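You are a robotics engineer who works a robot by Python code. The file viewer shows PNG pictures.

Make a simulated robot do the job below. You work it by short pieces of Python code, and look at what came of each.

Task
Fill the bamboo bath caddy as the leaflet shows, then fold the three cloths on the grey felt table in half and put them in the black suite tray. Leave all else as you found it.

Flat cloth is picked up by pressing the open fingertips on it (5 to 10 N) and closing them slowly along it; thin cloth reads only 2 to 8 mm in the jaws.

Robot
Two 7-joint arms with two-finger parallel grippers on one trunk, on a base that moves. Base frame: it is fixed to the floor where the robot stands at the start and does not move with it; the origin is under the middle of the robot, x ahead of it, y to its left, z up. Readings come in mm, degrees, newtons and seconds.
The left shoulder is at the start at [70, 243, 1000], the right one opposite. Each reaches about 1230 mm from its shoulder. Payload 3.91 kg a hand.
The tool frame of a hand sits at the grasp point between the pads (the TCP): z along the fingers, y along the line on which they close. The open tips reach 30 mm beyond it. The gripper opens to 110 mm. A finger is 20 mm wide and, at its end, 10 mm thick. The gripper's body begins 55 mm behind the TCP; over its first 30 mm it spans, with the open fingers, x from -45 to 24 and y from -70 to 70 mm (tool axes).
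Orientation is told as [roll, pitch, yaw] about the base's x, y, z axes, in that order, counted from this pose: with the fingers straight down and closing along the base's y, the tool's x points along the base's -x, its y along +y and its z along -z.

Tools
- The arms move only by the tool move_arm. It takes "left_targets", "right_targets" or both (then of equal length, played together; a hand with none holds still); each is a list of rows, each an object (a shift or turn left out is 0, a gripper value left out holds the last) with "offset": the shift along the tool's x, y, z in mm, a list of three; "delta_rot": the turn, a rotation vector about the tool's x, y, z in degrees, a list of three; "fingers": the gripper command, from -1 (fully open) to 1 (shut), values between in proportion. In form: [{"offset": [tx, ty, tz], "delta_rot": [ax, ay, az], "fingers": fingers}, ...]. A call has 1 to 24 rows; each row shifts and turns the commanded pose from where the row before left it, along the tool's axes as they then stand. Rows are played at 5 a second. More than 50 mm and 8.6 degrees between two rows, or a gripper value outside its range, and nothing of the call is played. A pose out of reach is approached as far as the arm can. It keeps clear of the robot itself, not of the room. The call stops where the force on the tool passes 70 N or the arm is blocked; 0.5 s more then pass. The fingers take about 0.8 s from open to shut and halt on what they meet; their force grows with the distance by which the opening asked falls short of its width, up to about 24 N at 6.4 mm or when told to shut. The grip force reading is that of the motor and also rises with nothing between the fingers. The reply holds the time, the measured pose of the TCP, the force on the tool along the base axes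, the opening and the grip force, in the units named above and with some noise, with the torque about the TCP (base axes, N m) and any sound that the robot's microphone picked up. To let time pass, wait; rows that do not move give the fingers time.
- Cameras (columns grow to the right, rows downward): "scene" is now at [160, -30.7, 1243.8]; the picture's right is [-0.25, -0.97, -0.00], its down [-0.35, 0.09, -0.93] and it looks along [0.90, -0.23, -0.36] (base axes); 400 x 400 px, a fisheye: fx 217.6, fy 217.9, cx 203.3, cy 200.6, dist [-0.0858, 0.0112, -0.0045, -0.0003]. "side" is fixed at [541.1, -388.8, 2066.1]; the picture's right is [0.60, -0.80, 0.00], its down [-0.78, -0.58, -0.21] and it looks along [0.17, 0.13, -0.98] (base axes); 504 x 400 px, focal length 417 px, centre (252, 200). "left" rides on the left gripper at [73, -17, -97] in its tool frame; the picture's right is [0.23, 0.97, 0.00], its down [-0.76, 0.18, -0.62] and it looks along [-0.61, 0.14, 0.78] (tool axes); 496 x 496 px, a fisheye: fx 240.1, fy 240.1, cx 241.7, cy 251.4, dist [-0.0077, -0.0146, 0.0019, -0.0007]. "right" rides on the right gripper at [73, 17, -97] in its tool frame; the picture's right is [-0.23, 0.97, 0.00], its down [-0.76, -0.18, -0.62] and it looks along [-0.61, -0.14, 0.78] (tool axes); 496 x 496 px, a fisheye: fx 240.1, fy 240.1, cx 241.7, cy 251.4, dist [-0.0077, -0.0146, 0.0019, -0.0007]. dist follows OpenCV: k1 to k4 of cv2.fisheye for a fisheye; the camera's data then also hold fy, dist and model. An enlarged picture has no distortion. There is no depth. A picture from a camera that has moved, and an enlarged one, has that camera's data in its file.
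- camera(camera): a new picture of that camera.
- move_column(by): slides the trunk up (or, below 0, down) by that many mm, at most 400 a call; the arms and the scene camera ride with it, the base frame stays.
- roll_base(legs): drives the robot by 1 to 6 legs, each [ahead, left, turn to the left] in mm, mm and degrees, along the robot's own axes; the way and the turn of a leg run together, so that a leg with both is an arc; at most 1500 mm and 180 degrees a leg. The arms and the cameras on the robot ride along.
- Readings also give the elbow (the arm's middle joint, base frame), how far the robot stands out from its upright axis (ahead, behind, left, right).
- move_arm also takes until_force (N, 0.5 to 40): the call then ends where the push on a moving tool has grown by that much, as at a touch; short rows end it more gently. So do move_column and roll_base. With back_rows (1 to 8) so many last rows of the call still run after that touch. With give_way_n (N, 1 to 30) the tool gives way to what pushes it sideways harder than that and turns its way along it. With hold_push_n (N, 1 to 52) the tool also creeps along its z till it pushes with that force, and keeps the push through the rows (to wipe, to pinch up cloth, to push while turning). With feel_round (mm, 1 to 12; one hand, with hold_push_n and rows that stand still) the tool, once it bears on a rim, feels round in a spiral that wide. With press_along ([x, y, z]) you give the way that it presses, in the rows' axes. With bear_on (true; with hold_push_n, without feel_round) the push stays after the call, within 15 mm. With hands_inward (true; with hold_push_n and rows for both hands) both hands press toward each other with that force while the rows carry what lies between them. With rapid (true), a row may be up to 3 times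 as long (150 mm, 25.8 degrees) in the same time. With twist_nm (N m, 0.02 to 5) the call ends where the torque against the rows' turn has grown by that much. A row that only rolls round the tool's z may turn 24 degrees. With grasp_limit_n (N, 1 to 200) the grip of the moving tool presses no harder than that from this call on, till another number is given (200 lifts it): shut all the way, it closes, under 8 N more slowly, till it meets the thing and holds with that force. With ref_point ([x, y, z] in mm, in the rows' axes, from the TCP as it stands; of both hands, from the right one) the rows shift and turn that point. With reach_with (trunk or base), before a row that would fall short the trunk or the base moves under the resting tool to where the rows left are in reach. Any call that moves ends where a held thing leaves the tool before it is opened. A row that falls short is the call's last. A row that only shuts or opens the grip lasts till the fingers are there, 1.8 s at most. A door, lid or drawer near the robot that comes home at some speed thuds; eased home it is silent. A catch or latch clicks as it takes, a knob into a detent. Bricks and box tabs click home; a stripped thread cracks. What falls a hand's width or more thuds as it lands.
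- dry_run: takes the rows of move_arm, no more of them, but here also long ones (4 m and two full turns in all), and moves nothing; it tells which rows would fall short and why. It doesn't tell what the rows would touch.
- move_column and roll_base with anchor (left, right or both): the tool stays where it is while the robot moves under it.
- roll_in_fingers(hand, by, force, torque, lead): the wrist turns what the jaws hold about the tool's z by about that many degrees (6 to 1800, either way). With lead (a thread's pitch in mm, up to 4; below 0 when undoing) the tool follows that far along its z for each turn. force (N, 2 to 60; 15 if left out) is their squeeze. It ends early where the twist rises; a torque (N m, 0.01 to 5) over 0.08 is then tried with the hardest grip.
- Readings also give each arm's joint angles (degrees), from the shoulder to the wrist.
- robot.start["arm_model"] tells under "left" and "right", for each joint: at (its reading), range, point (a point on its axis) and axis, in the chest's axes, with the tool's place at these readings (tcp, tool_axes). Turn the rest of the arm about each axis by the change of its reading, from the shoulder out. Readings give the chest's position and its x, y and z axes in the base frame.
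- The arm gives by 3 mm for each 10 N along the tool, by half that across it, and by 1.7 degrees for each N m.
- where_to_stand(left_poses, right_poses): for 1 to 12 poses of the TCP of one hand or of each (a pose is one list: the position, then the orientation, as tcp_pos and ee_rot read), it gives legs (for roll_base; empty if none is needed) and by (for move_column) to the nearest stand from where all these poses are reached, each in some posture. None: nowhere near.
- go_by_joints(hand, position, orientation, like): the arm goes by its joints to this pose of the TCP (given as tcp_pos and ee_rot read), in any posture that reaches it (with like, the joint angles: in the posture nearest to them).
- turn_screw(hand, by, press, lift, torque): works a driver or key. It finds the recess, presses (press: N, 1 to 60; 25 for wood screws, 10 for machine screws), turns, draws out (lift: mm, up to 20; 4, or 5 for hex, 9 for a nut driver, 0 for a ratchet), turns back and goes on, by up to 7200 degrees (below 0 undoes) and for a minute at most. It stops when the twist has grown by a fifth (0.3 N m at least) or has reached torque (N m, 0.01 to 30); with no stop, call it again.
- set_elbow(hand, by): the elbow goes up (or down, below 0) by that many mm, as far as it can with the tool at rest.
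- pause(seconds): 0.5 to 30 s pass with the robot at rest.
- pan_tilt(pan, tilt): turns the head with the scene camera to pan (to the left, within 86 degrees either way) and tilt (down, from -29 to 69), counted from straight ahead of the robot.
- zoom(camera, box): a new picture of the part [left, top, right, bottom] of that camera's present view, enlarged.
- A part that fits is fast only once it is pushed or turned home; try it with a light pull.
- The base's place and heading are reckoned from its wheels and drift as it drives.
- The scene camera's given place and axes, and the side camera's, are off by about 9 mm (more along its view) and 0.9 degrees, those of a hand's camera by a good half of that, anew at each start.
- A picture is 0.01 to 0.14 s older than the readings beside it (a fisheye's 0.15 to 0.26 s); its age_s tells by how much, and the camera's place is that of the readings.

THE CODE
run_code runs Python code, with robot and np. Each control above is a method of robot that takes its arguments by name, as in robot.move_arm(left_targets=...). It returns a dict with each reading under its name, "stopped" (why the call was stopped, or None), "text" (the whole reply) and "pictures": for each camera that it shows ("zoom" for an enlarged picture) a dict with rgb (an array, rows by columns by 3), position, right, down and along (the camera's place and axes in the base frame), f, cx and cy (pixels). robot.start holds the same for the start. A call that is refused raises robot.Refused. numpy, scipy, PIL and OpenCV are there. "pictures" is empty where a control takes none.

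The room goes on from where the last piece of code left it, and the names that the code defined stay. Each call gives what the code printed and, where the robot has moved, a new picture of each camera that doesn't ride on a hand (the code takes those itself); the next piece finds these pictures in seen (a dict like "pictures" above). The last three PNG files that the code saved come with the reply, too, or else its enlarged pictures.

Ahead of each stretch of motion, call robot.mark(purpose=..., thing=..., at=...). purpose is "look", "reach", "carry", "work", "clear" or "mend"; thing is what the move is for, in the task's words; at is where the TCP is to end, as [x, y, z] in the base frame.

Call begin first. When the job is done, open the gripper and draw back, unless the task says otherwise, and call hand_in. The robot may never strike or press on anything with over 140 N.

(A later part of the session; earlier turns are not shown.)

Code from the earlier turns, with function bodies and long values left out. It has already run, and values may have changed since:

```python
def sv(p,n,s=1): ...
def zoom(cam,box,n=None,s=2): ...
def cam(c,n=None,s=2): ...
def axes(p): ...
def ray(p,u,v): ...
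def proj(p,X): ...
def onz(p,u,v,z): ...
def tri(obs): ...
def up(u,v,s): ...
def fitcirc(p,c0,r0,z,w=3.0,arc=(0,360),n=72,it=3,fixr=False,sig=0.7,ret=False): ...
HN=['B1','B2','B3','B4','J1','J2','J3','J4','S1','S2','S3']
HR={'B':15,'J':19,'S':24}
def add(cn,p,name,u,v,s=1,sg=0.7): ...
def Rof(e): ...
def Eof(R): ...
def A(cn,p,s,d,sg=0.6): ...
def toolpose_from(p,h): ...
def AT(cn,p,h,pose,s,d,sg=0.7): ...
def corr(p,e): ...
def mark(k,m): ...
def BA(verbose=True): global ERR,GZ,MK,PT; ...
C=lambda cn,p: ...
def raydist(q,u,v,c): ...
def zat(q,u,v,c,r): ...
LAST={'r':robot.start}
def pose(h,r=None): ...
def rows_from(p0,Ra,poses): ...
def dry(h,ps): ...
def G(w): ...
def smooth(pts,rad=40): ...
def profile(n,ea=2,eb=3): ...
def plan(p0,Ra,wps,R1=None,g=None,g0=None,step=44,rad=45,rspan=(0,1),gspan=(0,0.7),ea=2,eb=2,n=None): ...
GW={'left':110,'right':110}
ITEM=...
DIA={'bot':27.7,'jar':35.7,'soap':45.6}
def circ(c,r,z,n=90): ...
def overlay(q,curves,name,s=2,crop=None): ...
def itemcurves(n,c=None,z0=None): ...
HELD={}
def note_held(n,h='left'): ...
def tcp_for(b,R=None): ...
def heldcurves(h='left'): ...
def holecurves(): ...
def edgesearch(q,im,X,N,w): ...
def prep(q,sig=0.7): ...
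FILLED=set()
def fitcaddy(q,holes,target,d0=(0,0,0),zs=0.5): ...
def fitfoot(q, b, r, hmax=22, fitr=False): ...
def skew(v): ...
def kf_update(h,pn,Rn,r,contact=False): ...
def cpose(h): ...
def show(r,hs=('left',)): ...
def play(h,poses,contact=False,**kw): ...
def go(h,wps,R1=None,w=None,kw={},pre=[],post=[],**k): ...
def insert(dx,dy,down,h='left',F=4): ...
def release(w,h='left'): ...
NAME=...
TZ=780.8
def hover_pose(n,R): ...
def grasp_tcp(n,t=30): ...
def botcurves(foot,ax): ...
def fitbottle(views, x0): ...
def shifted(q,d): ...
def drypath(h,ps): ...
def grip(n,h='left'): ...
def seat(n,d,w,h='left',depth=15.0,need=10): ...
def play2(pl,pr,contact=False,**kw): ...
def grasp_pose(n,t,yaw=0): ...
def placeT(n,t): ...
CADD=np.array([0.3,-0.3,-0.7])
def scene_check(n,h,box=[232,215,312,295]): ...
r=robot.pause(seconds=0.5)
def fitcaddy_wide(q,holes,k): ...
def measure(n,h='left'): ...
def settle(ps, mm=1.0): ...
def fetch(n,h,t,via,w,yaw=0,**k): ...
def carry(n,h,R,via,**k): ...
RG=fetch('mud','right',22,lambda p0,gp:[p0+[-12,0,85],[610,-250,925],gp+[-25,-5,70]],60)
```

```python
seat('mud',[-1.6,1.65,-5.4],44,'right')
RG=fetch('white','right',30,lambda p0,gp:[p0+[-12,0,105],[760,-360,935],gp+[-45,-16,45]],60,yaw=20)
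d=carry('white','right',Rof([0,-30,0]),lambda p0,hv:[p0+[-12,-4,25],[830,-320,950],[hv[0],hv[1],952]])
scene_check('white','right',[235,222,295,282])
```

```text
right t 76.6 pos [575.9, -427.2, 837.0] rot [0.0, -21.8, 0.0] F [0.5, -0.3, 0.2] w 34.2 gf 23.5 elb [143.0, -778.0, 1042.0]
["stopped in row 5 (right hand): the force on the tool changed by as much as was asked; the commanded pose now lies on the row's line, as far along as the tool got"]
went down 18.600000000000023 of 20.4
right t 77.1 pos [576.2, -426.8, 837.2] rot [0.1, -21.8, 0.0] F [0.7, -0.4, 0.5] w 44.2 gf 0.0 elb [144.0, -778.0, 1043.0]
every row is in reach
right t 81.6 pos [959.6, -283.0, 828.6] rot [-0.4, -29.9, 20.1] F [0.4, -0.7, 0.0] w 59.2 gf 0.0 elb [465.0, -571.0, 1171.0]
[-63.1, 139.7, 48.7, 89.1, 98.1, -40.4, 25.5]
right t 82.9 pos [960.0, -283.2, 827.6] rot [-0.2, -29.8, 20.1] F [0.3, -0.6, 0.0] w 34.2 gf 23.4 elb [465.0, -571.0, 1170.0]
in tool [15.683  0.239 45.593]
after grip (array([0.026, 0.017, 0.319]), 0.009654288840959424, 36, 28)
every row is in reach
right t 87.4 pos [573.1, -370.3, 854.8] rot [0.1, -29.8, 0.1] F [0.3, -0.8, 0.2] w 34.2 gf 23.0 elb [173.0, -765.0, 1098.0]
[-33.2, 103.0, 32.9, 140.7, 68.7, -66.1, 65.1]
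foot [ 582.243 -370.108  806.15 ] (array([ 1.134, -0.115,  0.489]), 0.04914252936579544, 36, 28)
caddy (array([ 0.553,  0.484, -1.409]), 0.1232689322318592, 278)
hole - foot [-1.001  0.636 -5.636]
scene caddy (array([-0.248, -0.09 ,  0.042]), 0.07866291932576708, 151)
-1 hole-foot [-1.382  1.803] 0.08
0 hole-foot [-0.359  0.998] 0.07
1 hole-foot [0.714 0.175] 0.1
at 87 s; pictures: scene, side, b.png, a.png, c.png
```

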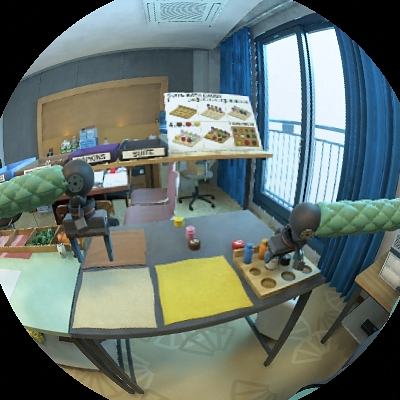

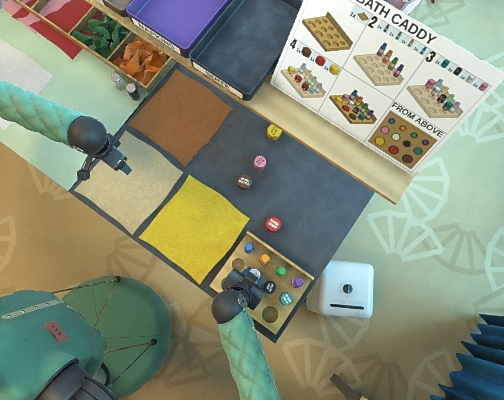

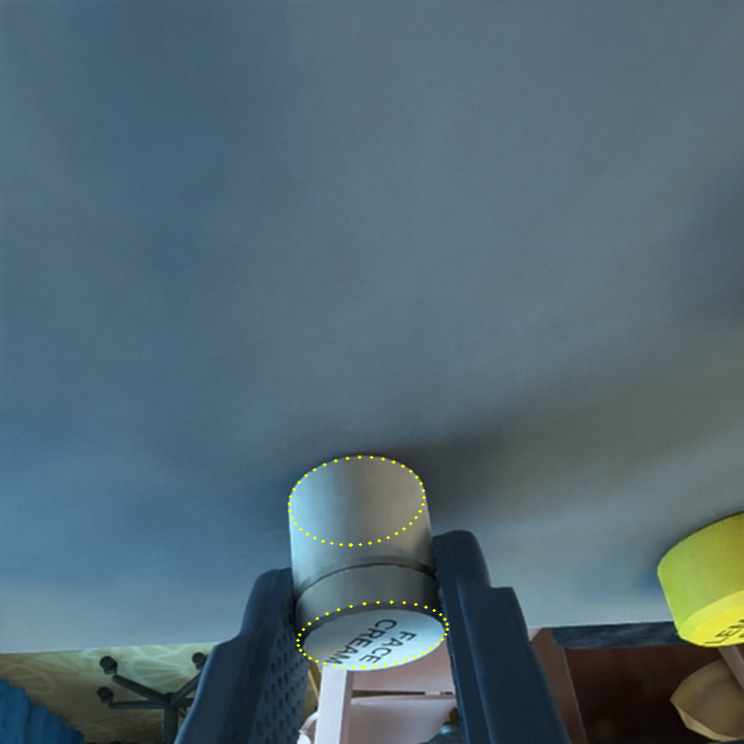

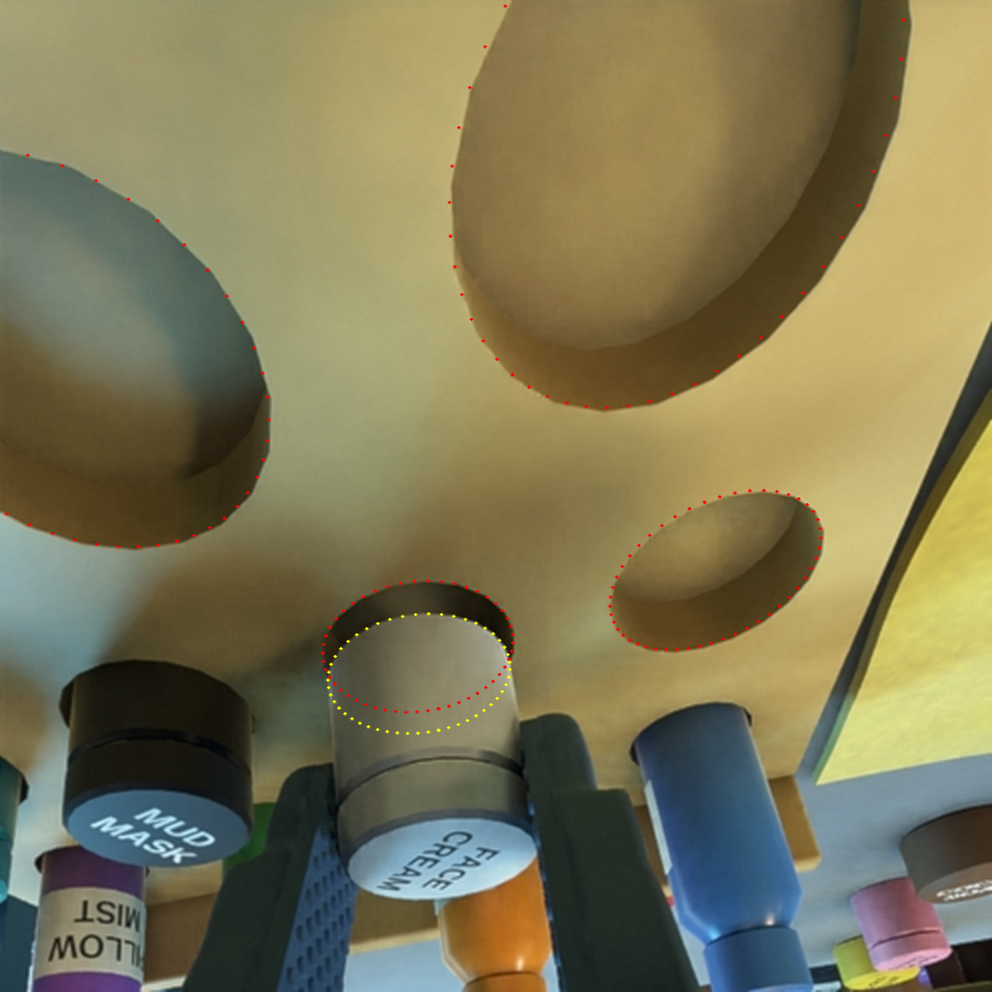

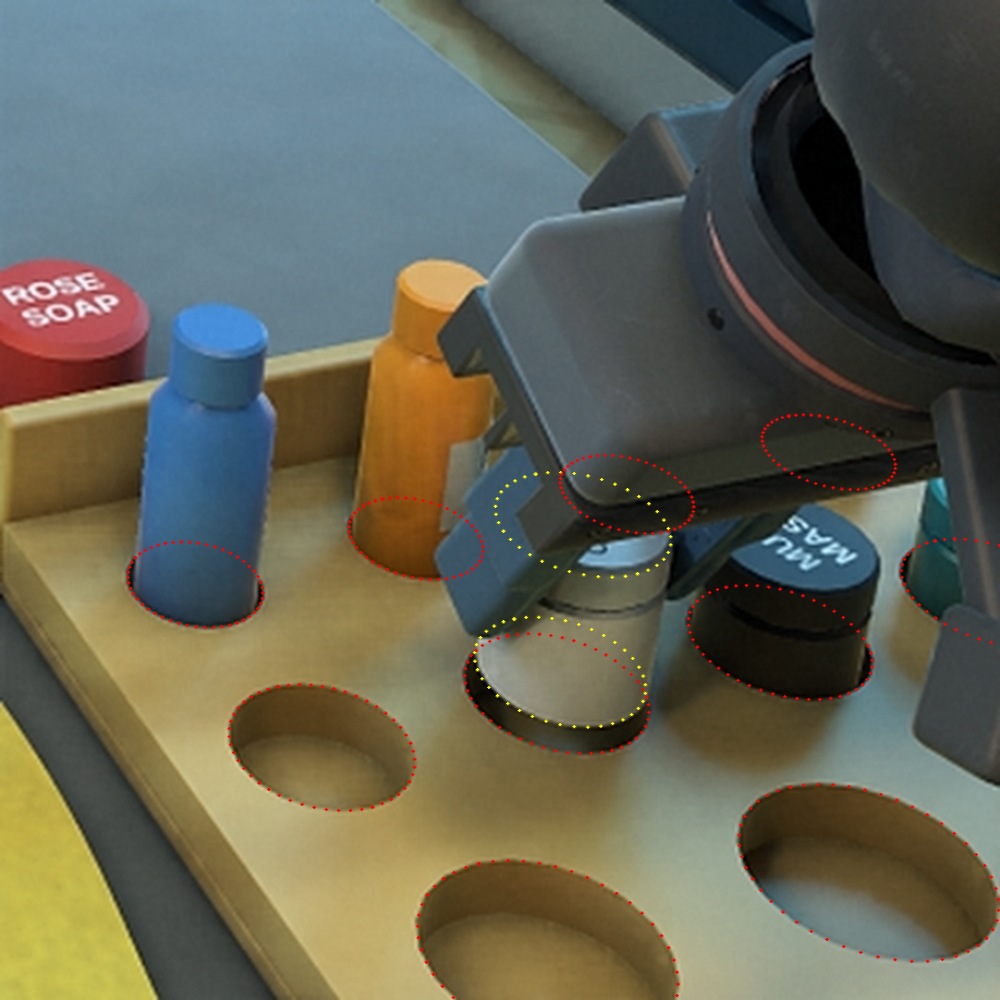

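```python
seat('white',[-0.5,0.7,-5.4],44,'right')
RG=fetch('pink','right',30,lambda p0,gp:[p0+[-12,0,100],[720,-265,925],gp+[-35,-18,50]],60,yaw=28)
d=carry('pink','right',Rof([0,-22,0]) if False else Rof([0,-30,0]),lambda p0,hv:[p0+[-15,-4,62],[570,-215,895],[hv[0],hv[1],890]],rad=55)
scene_check('pink','right',[225,222,285,282])
```

```text
right t 89.2 pos [572.2, -369.5, 835.7] rot [0.1, -29.7, 0.1] F [0.1, -0.3, 0.5] w 34.2 gf 23.8 elb [178.0, -764.0, 1097.0]
["stopped in row 5 (right hand): the force on the tool changed by as much as was asked; the commanded pose now lies on the row's line, as far along as the tool got"]
went down 19.09999999999991 of 20.4
right t 89.8 pos [572.0, -369.6, 835.9] rot [0.1, -30.2, 0.2] F [0.4, -0.5, 0.6] w 44.2 gf 0.1 elb [177.0, -765.0, 1095.0]
every row is in reach
right t 94.0 pos [866.3, -178.9, 827.9] rot [-0.1, -29.9, 28.3] F [0.4, -0.8, 0.7] w 60.2 gf 0.0 elb [460.0, -560.0, 1200.0]
[-59.3, 141.2, 48.0, 103.4, 90.7, -38.4, 35.4]
right t 95.1 pos [866.1, -179.9, 828.6] rot [-0.1, -29.9, 28.2] F [-0.2, -1.5, 2.1] w 34.2 gf 23.9 elb [460.0, -560.0, 1200.0]
in tool [15.581 -0.248 45.859]
after grip (array([0.044, 0.286, 0.152]), 0.05597659205064076, 34, 28)
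every row is in reach
right t 99.1 pos [570.7, -311.5, 854.8] rot [0.0, -30.0, 0.0] F [0.4, -0.7, -0.1] w 34.2 gf 23.3 elb [235.0, -726.0, 1178.0]
[-34.9, 114.6, 32.7, 142.7, 67.2, -61.6, 78.1]
foot [ 580.267 -311.531  805.875] (array([-5.323,  1.367, -0.904]), 0.08124381752235266, 15, 28)
caddy (array([-0.125,  1.509, -1.324]), 0.1236878807006363, 164)
hole - foot [ 5.107 -0.38  -5.277]
scene caddy (array([ 0.231, -0.213, -0.088]), 0.09386751188173292, 46)
-1 hole-foot [ 2.332 -0.936] 0.07
0 hole-foot [ 3.337 -1.601] 0.07
1 hole-foot [ 3.814 -2.413] 0.18
at 99 s; pictures: scene, side, b.png, a.png, c.png
```

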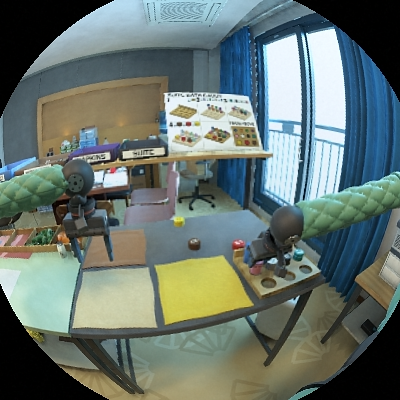

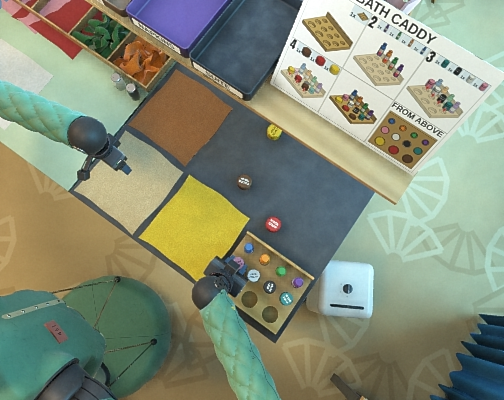

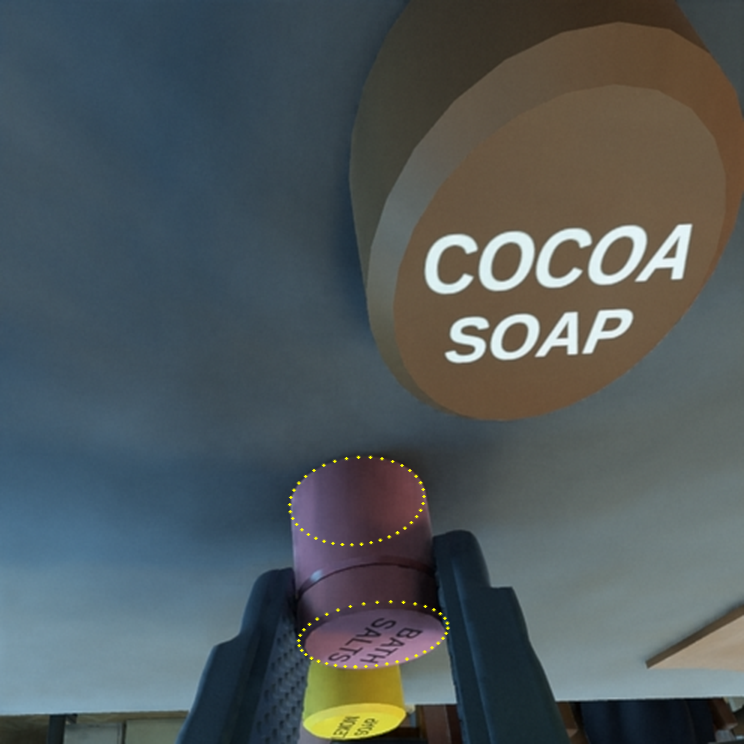

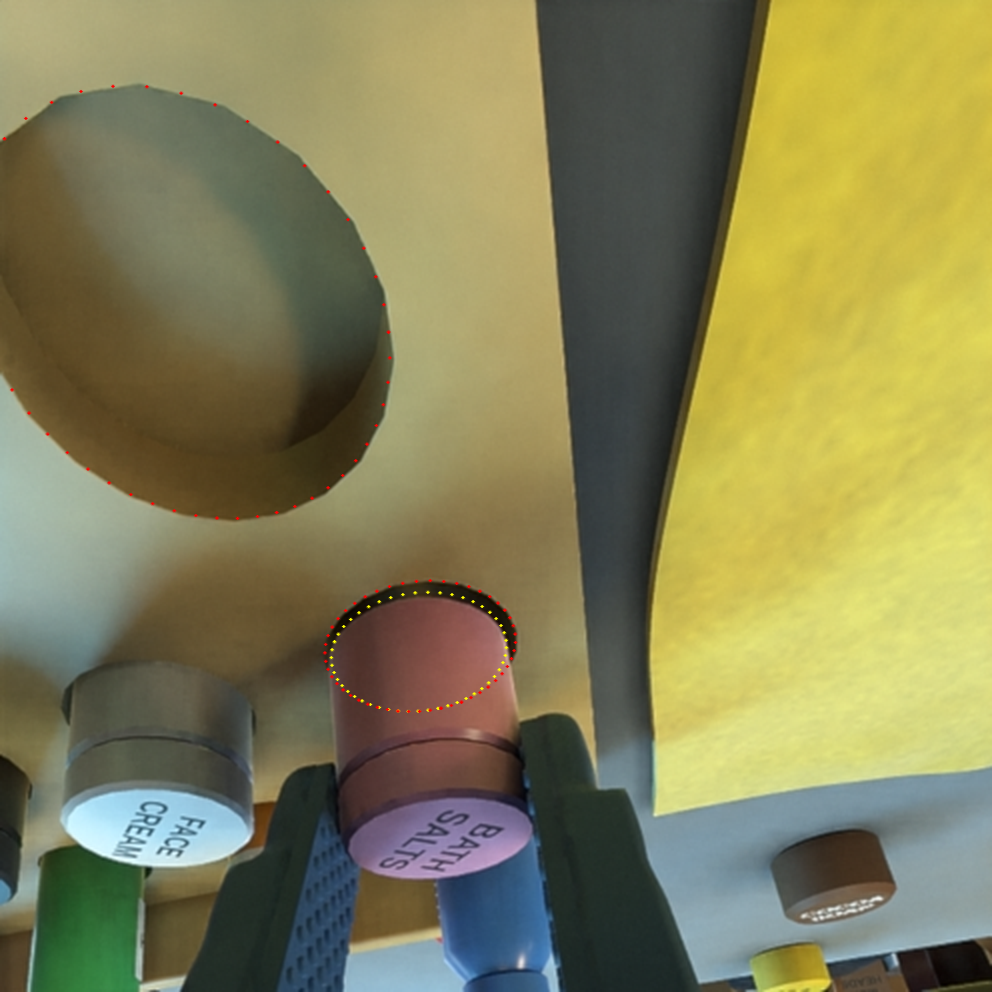

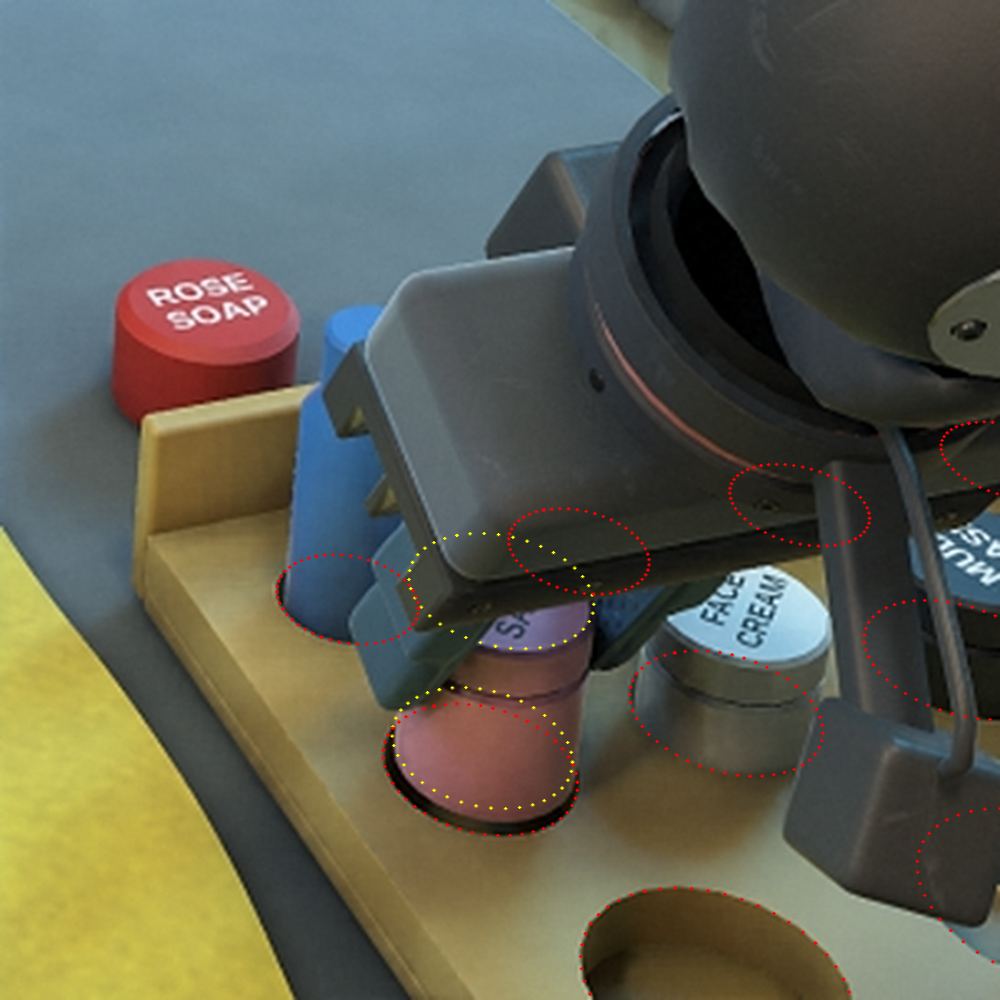

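```python
def both_check(n,h,box,dzs=(-5,-4,-3,-2,-1,0),holes_s=None):
    k=ITEM[n][1]; free=[j for j in HN if j not in FILLED and j!=k and np.linalg.norm(PT[j]-PT[k])<150]
    z1=cam(h); q=C(h,z1); qz=C(h,zoom(h,[130,60,350,280] if h=='left' else [140,60,360,280])); p,R=toolpose_from(z1,h)
    c1=fitcaddy_wide(q,free+[k],k); qh=shifted(qz,c1[0]); qs=C('scene',zoom('scene',box)); ds=fitcaddy(qs,(holes_s or free)+[k],k); qs=shifted(qs,ds[0]); print(c1,ds)
    r_=DIA[ITEM[n][0]]/2; b=p+R@HELD['b']-c1[0]*[1,1,0]; hm={'bot':22,'jar':14,'soap':10}[ITEM[n][0]]
    for dz in dzs:
        o=[]
        for qq in (qh,qs):
            best=None
            for dx in (-4,-2,0,2,4):
                b0=b+[dx,0,dz]; a=fitfoot(qq,b0,r_,hmax=hm)
                sc=a[1]+6/(a[2]+a[3])
                if best is None or sc<best[0]: best=(sc,PT[k][:2]-b0[:2]-a[0][:2],a[2]+a[3],round(a[1],2))
            o.append(best[1:])
        print('foot z',round(b[2]+dz,1),'hole-foot hand',*o[0],' scene',*o[1])
    return qh,qs
qh,qs=both_check('pink','right',[225,222,295,292],holes_s=['S1','S2'])
sv(qh,'a.png',2); zoom('side',[205,228,289,295],'b.png');
```

```text
(array([-0.128,  1.504, -1.317]), 0.12549529645828272, 164) (array([-0.526,  0.121,  0.288]), 0.08060342498831119, 154)
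foot z 801.9 hole-foot hand [-2.491  0.838] 64 0.11  scene [-1.992  1.737] 60 0.16
foot z 802.9 hole-foot hand [-1.251  0.64 ] 64 0.09  scene [-0.993  1.141] 60 0.14
foot z 803.9 hole-foot hand [-0.176  0.521] 64 0.09  scene [-0.024  0.499] 61 0.13
foot z 804.9 hole-foot hand [1.074 0.301] 64 0.11  scene [ 0.958 -0.112] 61 0.11
foot z 805.9 hole-foot hand [2.294 0.09 ] 62 0.09  scene [ 1.829 -1.101] 46 0.07
foot z 806.9 hole-foot hand [ 3.482 -0.12 ] 59 0.07  scene [ 2.921 -1.373] 62 0.13
at 99 s; pictures: a.png, b.png
```

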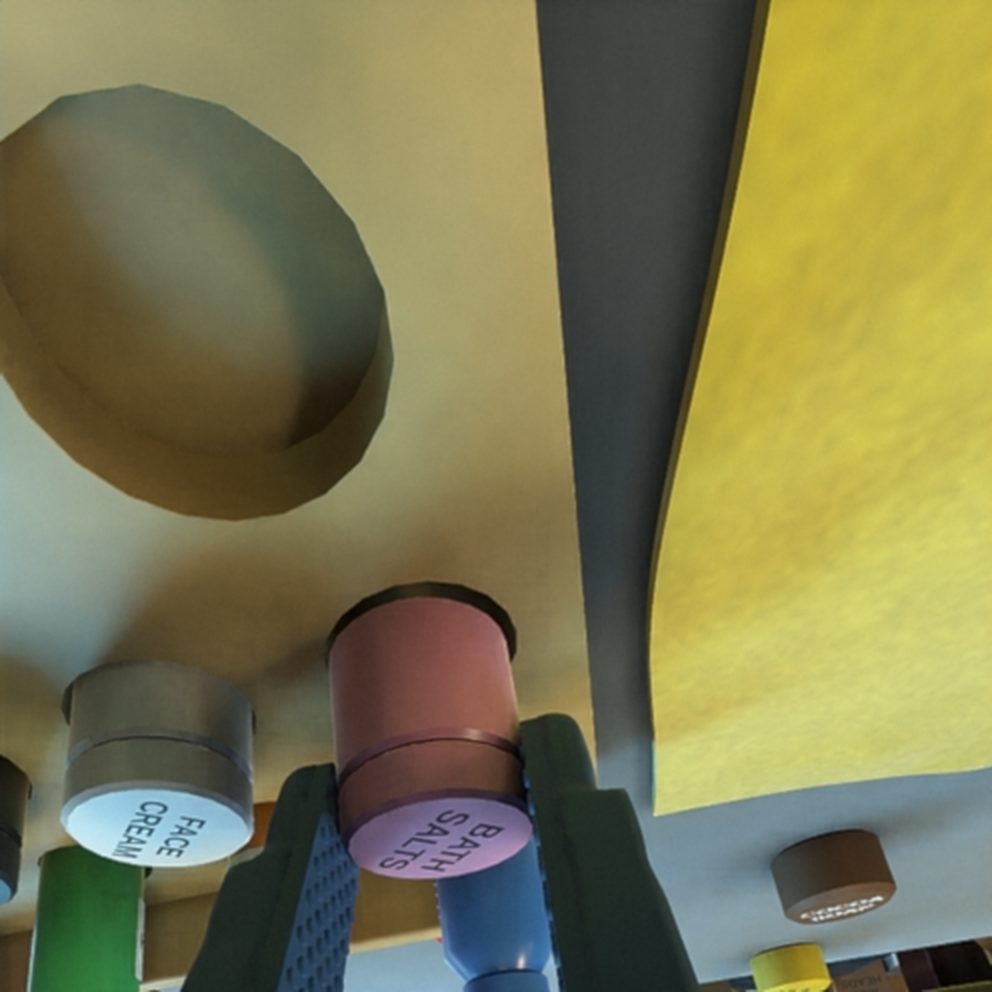

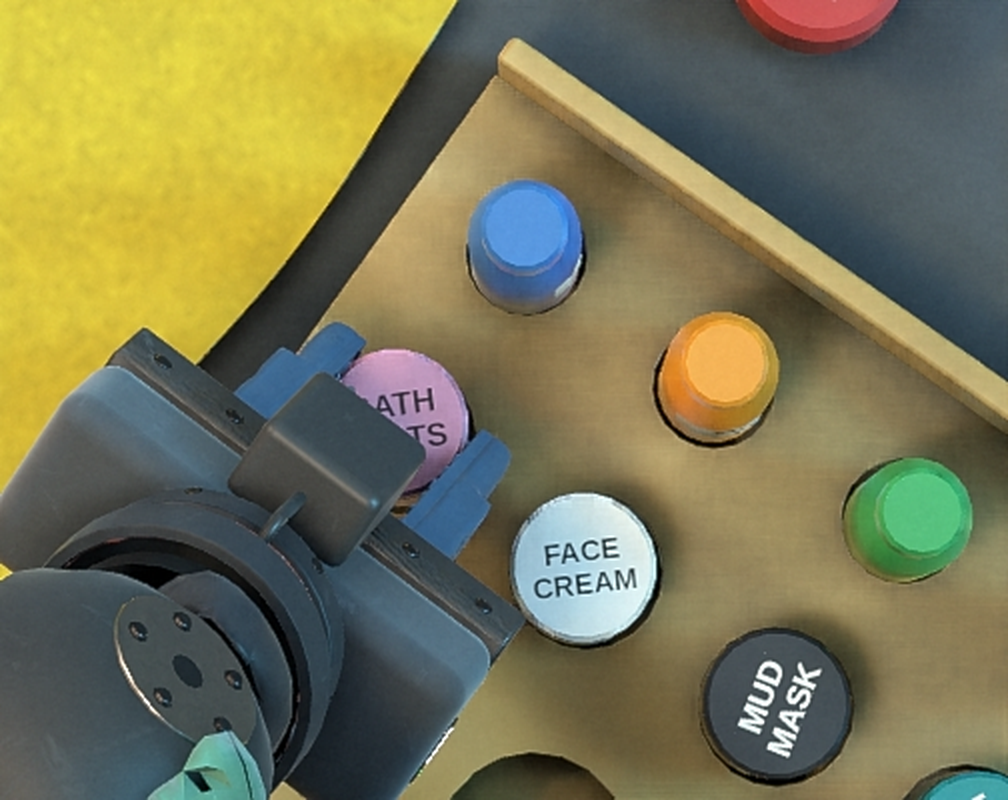

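```python
seat('pink',[-0.1,0.5,-2.2],44,'right')
def grasp_pose(n,t,yaw=0):
    R=Rof([0,-t,yaw]); s,c=np.sin(np.radians(t)),np.cos(np.radians(t)); k=ITEM[n][0]
    z={'bot':828-12*c,'jar':797.5+10*s,'soap':792.5+10*s}[k]
    d=np.array([np.cos(np.radians(yaw)),np.sin(np.radians(yaw))])
    return np.array([*(PT[n][:2]+12*s*d),z])-30*R[:,2],R
RG=fetch('cocoa','right',8,lambda p0,gp:[p0+[-12,0,70],[600,-215,900],gp+[-8,-3,60]],70,yaw=20)
zoom('scene',[228,215,328,315],'c.png',2);
```

```text
right t 100.8 pos [571.0, -310.9, 840.7] rot [0.0, -30.0, -0.1] F [0.2, -0.6, -0.2] w 34.2 gf 23.6 elb [242.0, -724.0, 1176.0]
["stopped in row 5 (right hand): the force on the tool changed by as much as was asked; the commanded pose now lies on the row's line, as far along as the tool got"]
went down 14.099999999999909 of 17.2
right t 101.4 pos [571.0, -311.4, 840.0] rot [0.1, -29.9, -0.1] F [0.0, -0.4, 0.2] w 44.2 gf 0.1 elb [241.0, -725.0, 1175.0]
every row is in reach
right t 105.1 pos [795.2, -174.2, 822.9] rot [-0.2, -8.2, 20.0] F [0.2, -0.4, 0.4] w 70.1 gf 0.0 elb [467.0, -533.0, 1225.0]
[-56.9, 144.7, 47.5, 105.0, 106.3, -57.2, 37.3]
right t 106.4 pos [795.1, -174.0, 823.4] rot [-0.2, -8.1, 20.0] F [0.8, 0.2, 1.9] w 44.5 gf 23.7 elb [467.0, -533.0, 1225.0]
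in tool [ 3.487  0.871 42.393]
after grip (array([0.625, 0.222, 0.369]), 0.09468622279952399, 36, 28)
at 106 s; pictures: scene, side, b.png, c.png
```

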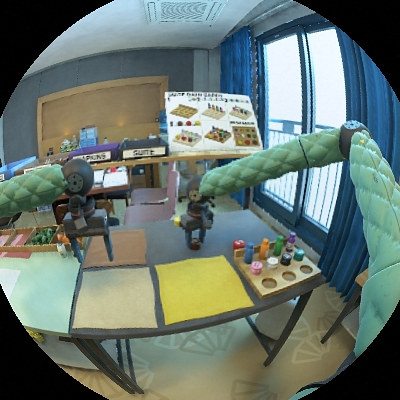

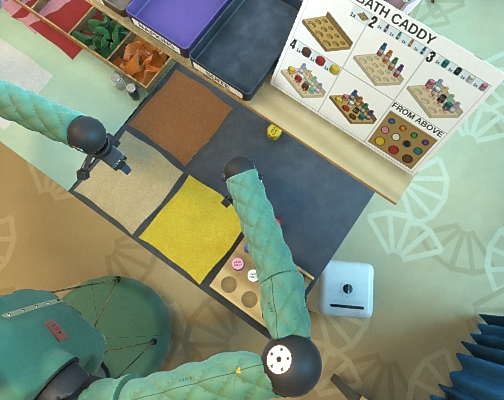

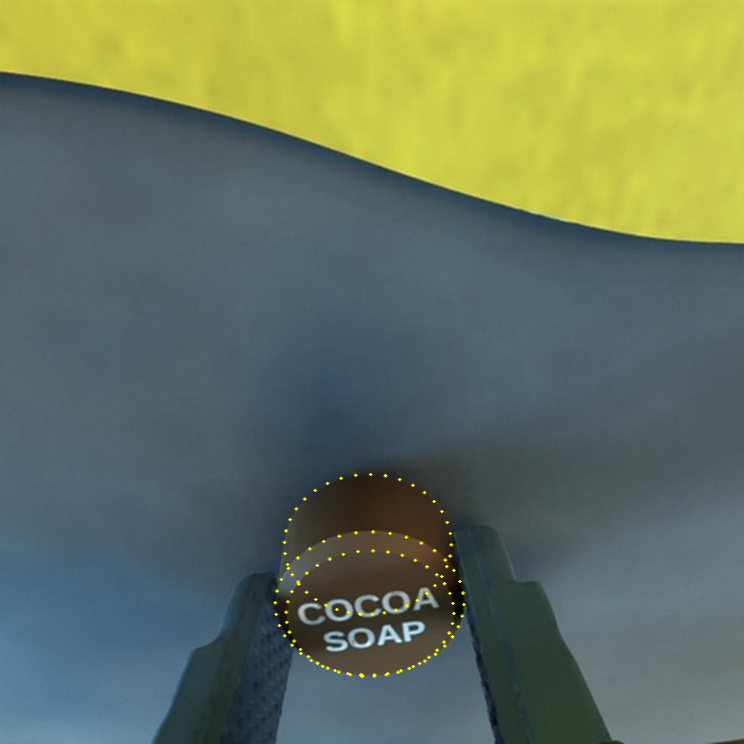

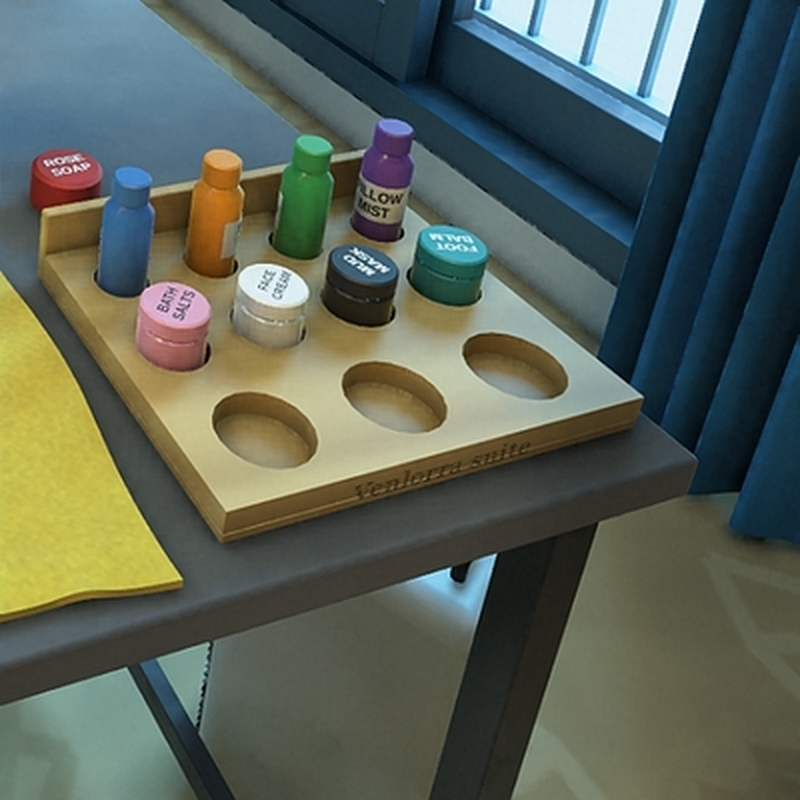

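```python
def hover_pose(n,R): return tcp_for(np.array([*PT[ITEM[n][1]][:2],GZ['hole']+8])+CADD,R)
R8=Rof([0,-8,0])
d=carry('cocoa','right',R8,lambda p0,hv:[p0+[-12,-2,55],[515,-215,885],[hv[0],hv[1],882]],rad=70)
qh,qs=both_check('cocoa','right',[245,235,320,310],dzs=(-3,-2,-1,0,1)); sv(qs,'c.png',2)
```

```text
every row is in reach
right t 107.8 pos [719.6, -185.7, 878.4] rot [0.1, -8.0, 17.3] F [0.1, -0.2, 0.4] w 37.8 gf 0.0 elb [412.0, -571.0, 1259.0]
['stopped in row 4 (right hand): the held thing left the tool; the commanded pose is now the measured one']
[-49.1, 139.8, 47.1, 115.2, 107.0, -60.3, 43.9]
Traceback (most recent call last):
  File "code38", line 7, in measure
    c1=fitcaddy_wide(q,free+[k],k); b=p+R@HELD['b']+[0,0,np.clip(c1[0][2],-1.0,0)]
  File "code37", line 6, in fitcaddy_wide
    c=fitcaddy(q,holes,k,d0,zs=5)
  File "code19", line 28, in fitcaddy
    s=least_squares(f,d,loss='cauchy',f_scale=0.25); d=s.x
  File "code19", line 26, in f
    P=q['position']+U*((GZ['hole']+x[2]-q['position'][2])/U[:,2])[:,None]
                                                          ~^^^^^
IndexError: too many indices for array: array is 1-dimensional, but 2 were indexed
at 108 s; pictures: scene, side, 184_zoom.png
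```

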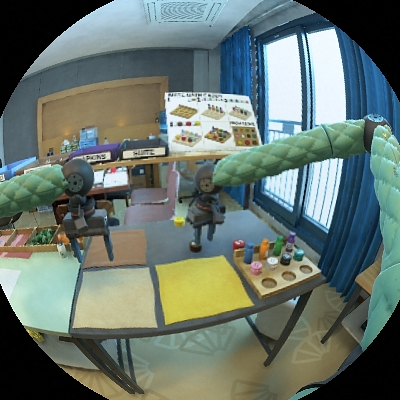

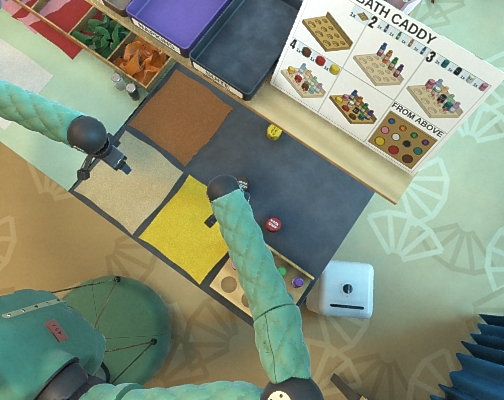

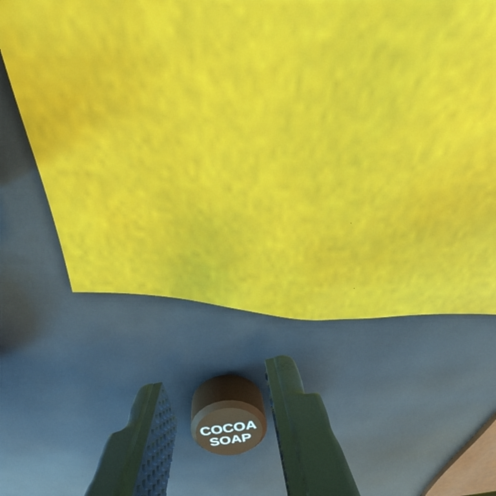

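```python
GW['right']=37.8
qs=C('scene',zoom('scene',[170,220,220,270])); qh=C('right',zoom('right',[170,170,320,320]))
b=np.array([*PT['cocoa'][:2],TZ])
res=[]
for dx in (-9,-6,-3,0,3):
    for dy in (-3,0,3):
        a=fitfoot(qs,b+[dx,dy,0],22.8,hmax=20); res.append((a[1]+6/(a[2]+a[3]),b[:2]+[dx,dy]+a[0][:2]))
res.sort(key=lambda x:x[0]); print(res[:3])
c=res[0][1]
overlay(qs,itemcurves('cocoa',c),'a.png',2); overlay(qh,itemcurves('cocoa',c),'b.png',2)
qd=C('side',zoom('side',[205,150,289,217])); overlay(qd,itemcurves('cocoa',c),'c.png',2)
```

```text
[(0.2522371365884194, array([ 784.616, -171.742])), (0.30655207208065605, array([ 785.816, -171.994])), (0.35194807480155077, array([ 792.917, -173.697]))]
at 108 s; pictures: a.png, b.png, c.png
```

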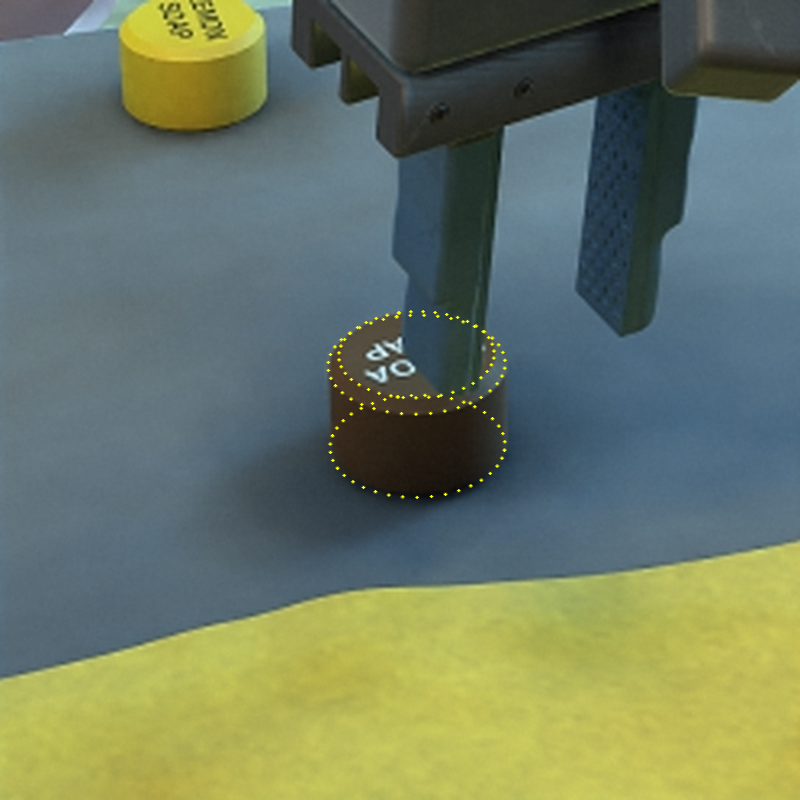

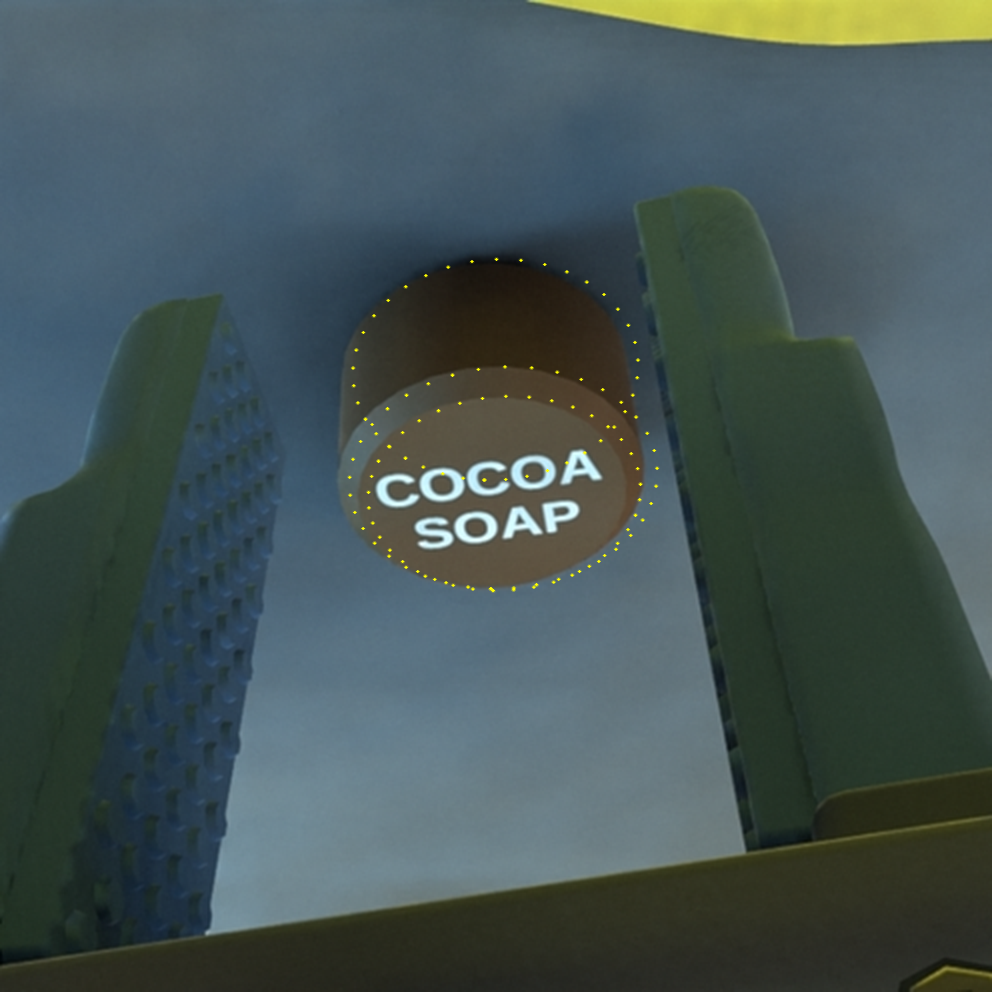

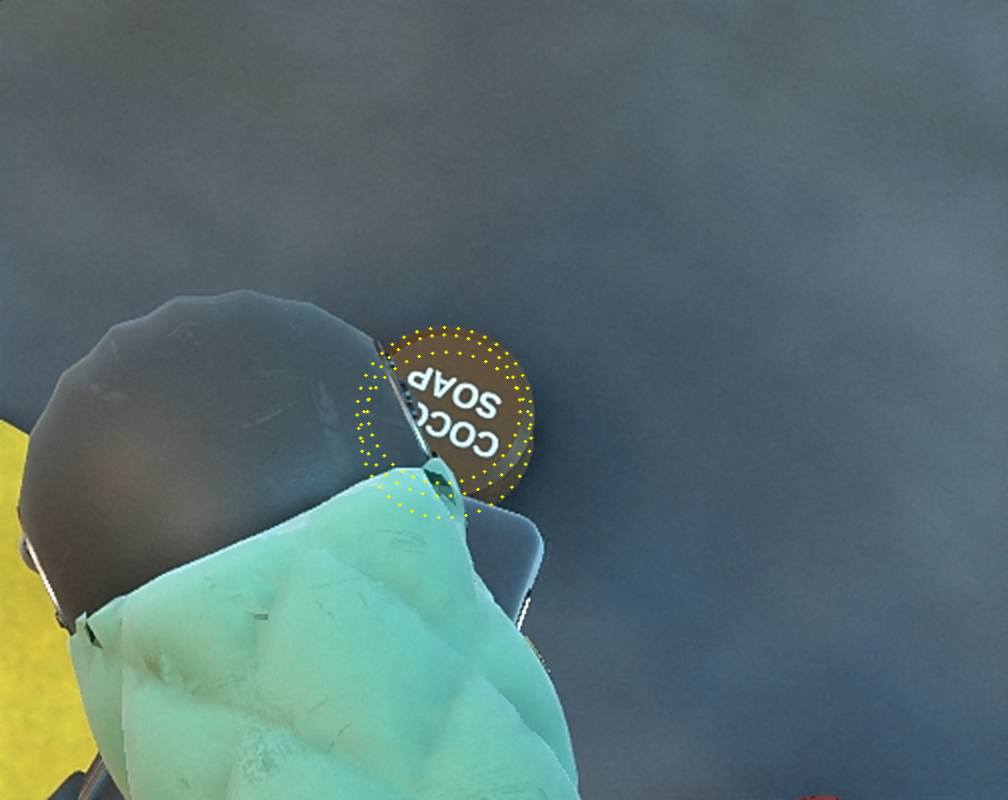

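```python
PT['cocoa'][:2]=[784.7,-172.6]
SZ=789.8
def grasp_pose(n,t,yaw=0):
    R=Rof([0,-t,yaw]); s,c=np.sin(np.radians(t)),np.cos(np.radians(t)); k=ITEM[n][0]
    z={'bot':828-12*c,'jar':797.5+10*s,'soap':SZ+10*s}[k]
    d=np.array([np.cos(np.radians(yaw)),np.sin(np.radians(yaw))])
    return np.array([*(PT[n][:2]+12*s*d),z])-30*R[:,2],R
def grip(n,h='left',F=8):
    r=play(h,[(*cpose(h),1.0)],grasp_limit_n=F); GW[h]=DIA[ITEM[n][0]]
    p,R=cpose(h); b=np.array([PT[n][0],PT[n][1],TZ]); HELD.update(n=n,b=R.T@(b-p),R=R); print('in tool',HELD['b']); HELD['b'][1]=0
    assert abs(r[h+'_width']-DIA[ITEM[n][0]]+1)<3, 'width'
    z=zoom(h,[140,130,360,350]); p,R=toolpose_from(z,h); q=C(h,z); b=p+R@HELD['b']
    f=fitfoot(q,b,DIA[ITEM[n][0]]/2,hmax=8,fitr=True); print('after grip',f)
    overlay(q,itemcurves(n,b,b[2]),'b.png',1.5)
gp,RG=grasp_pose('cocoa',4,20)
robot.mark(purpose='mend',thing=NAME['cocoa'],at=gp.tolist())
ps=plan(*cpose('right'),[gp+[-8,-2,55],gp],RG,G(70),G(38),step=26,eb=3,gspan=(0,0.35)); print(drypath('right',ps))
r=play('right',ps); GW['right']=70
grip('cocoa','right')
```

```text
every row is in reach
right t 109.4 pos [783.2, -173.0, 820.7] rot [-0.1, -4.1, 20.2] F [0.0, -0.2, 0.3] w 70.4 gf 0.1 elb [469.0, -527.0, 1227.0]
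right t 111.6 pos [783.0, -173.1, 821.2] rot [-0.1, -3.7, 19.9] F [0.5, -0.2, 0.9] w 45.1 gf 6.5 elb [470.0, -526.0, 1228.0]
in tool [ 1.169 -0.04  40.044]
after grip (array([1.393, 0.497, 0.354]), 0.054565492436172036, 34, 20)
at 112 s; pictures: scene, side, b.png
```

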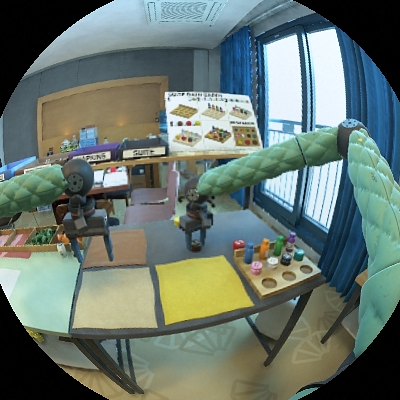

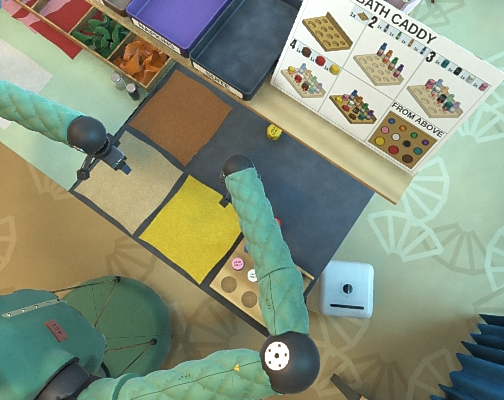

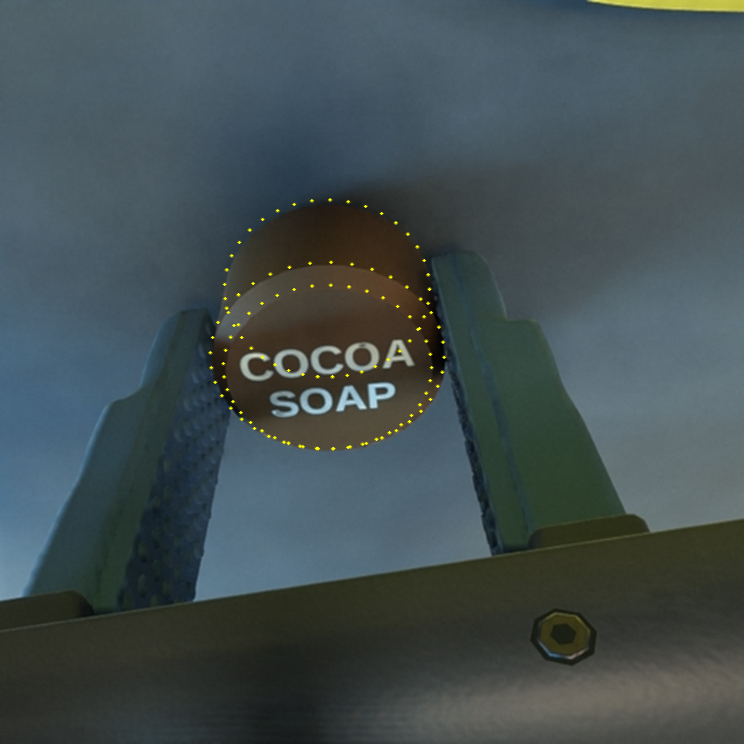

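```python
robot.mark(purpose='carry',thing=NAME['cocoa'],at=hover_pose('cocoa',Rof([0,-4,0])).tolist())
p0=cpose('right')[0]
r=go('right',[p0+[-3,0,12],p0+[-40,-6,20]],step=13,rad=10,ea=1,eb=2)
def heldview(h,name='a.png',s=1.5):
    n=HELD['n']; z=zoom(h,[140,130,360,350]); p,R=toolpose_from(z,h); q=C(h,z); b=p+R@HELD['b']
    print(fitfoot(q,b,DIA[ITEM[n][0]]/2,hmax=8,fitr=True)); overlay(q,itemcurves(n,b,b[2]),name,s)
heldview('right')
```

```text
right t 113.1 pos [742.8, -179.1, 840.9] rot [-0.1, -3.7, 19.9] F [-0.1, -0.2, -0.2] w 45.1 gf 6.6 elb [445.0, -548.0, 1241.0]
(array([1.386, 0.432, 0.264]), 0.039133457951493256, 35, 23)
at 113 s; pictures: scene, side, a.png
```

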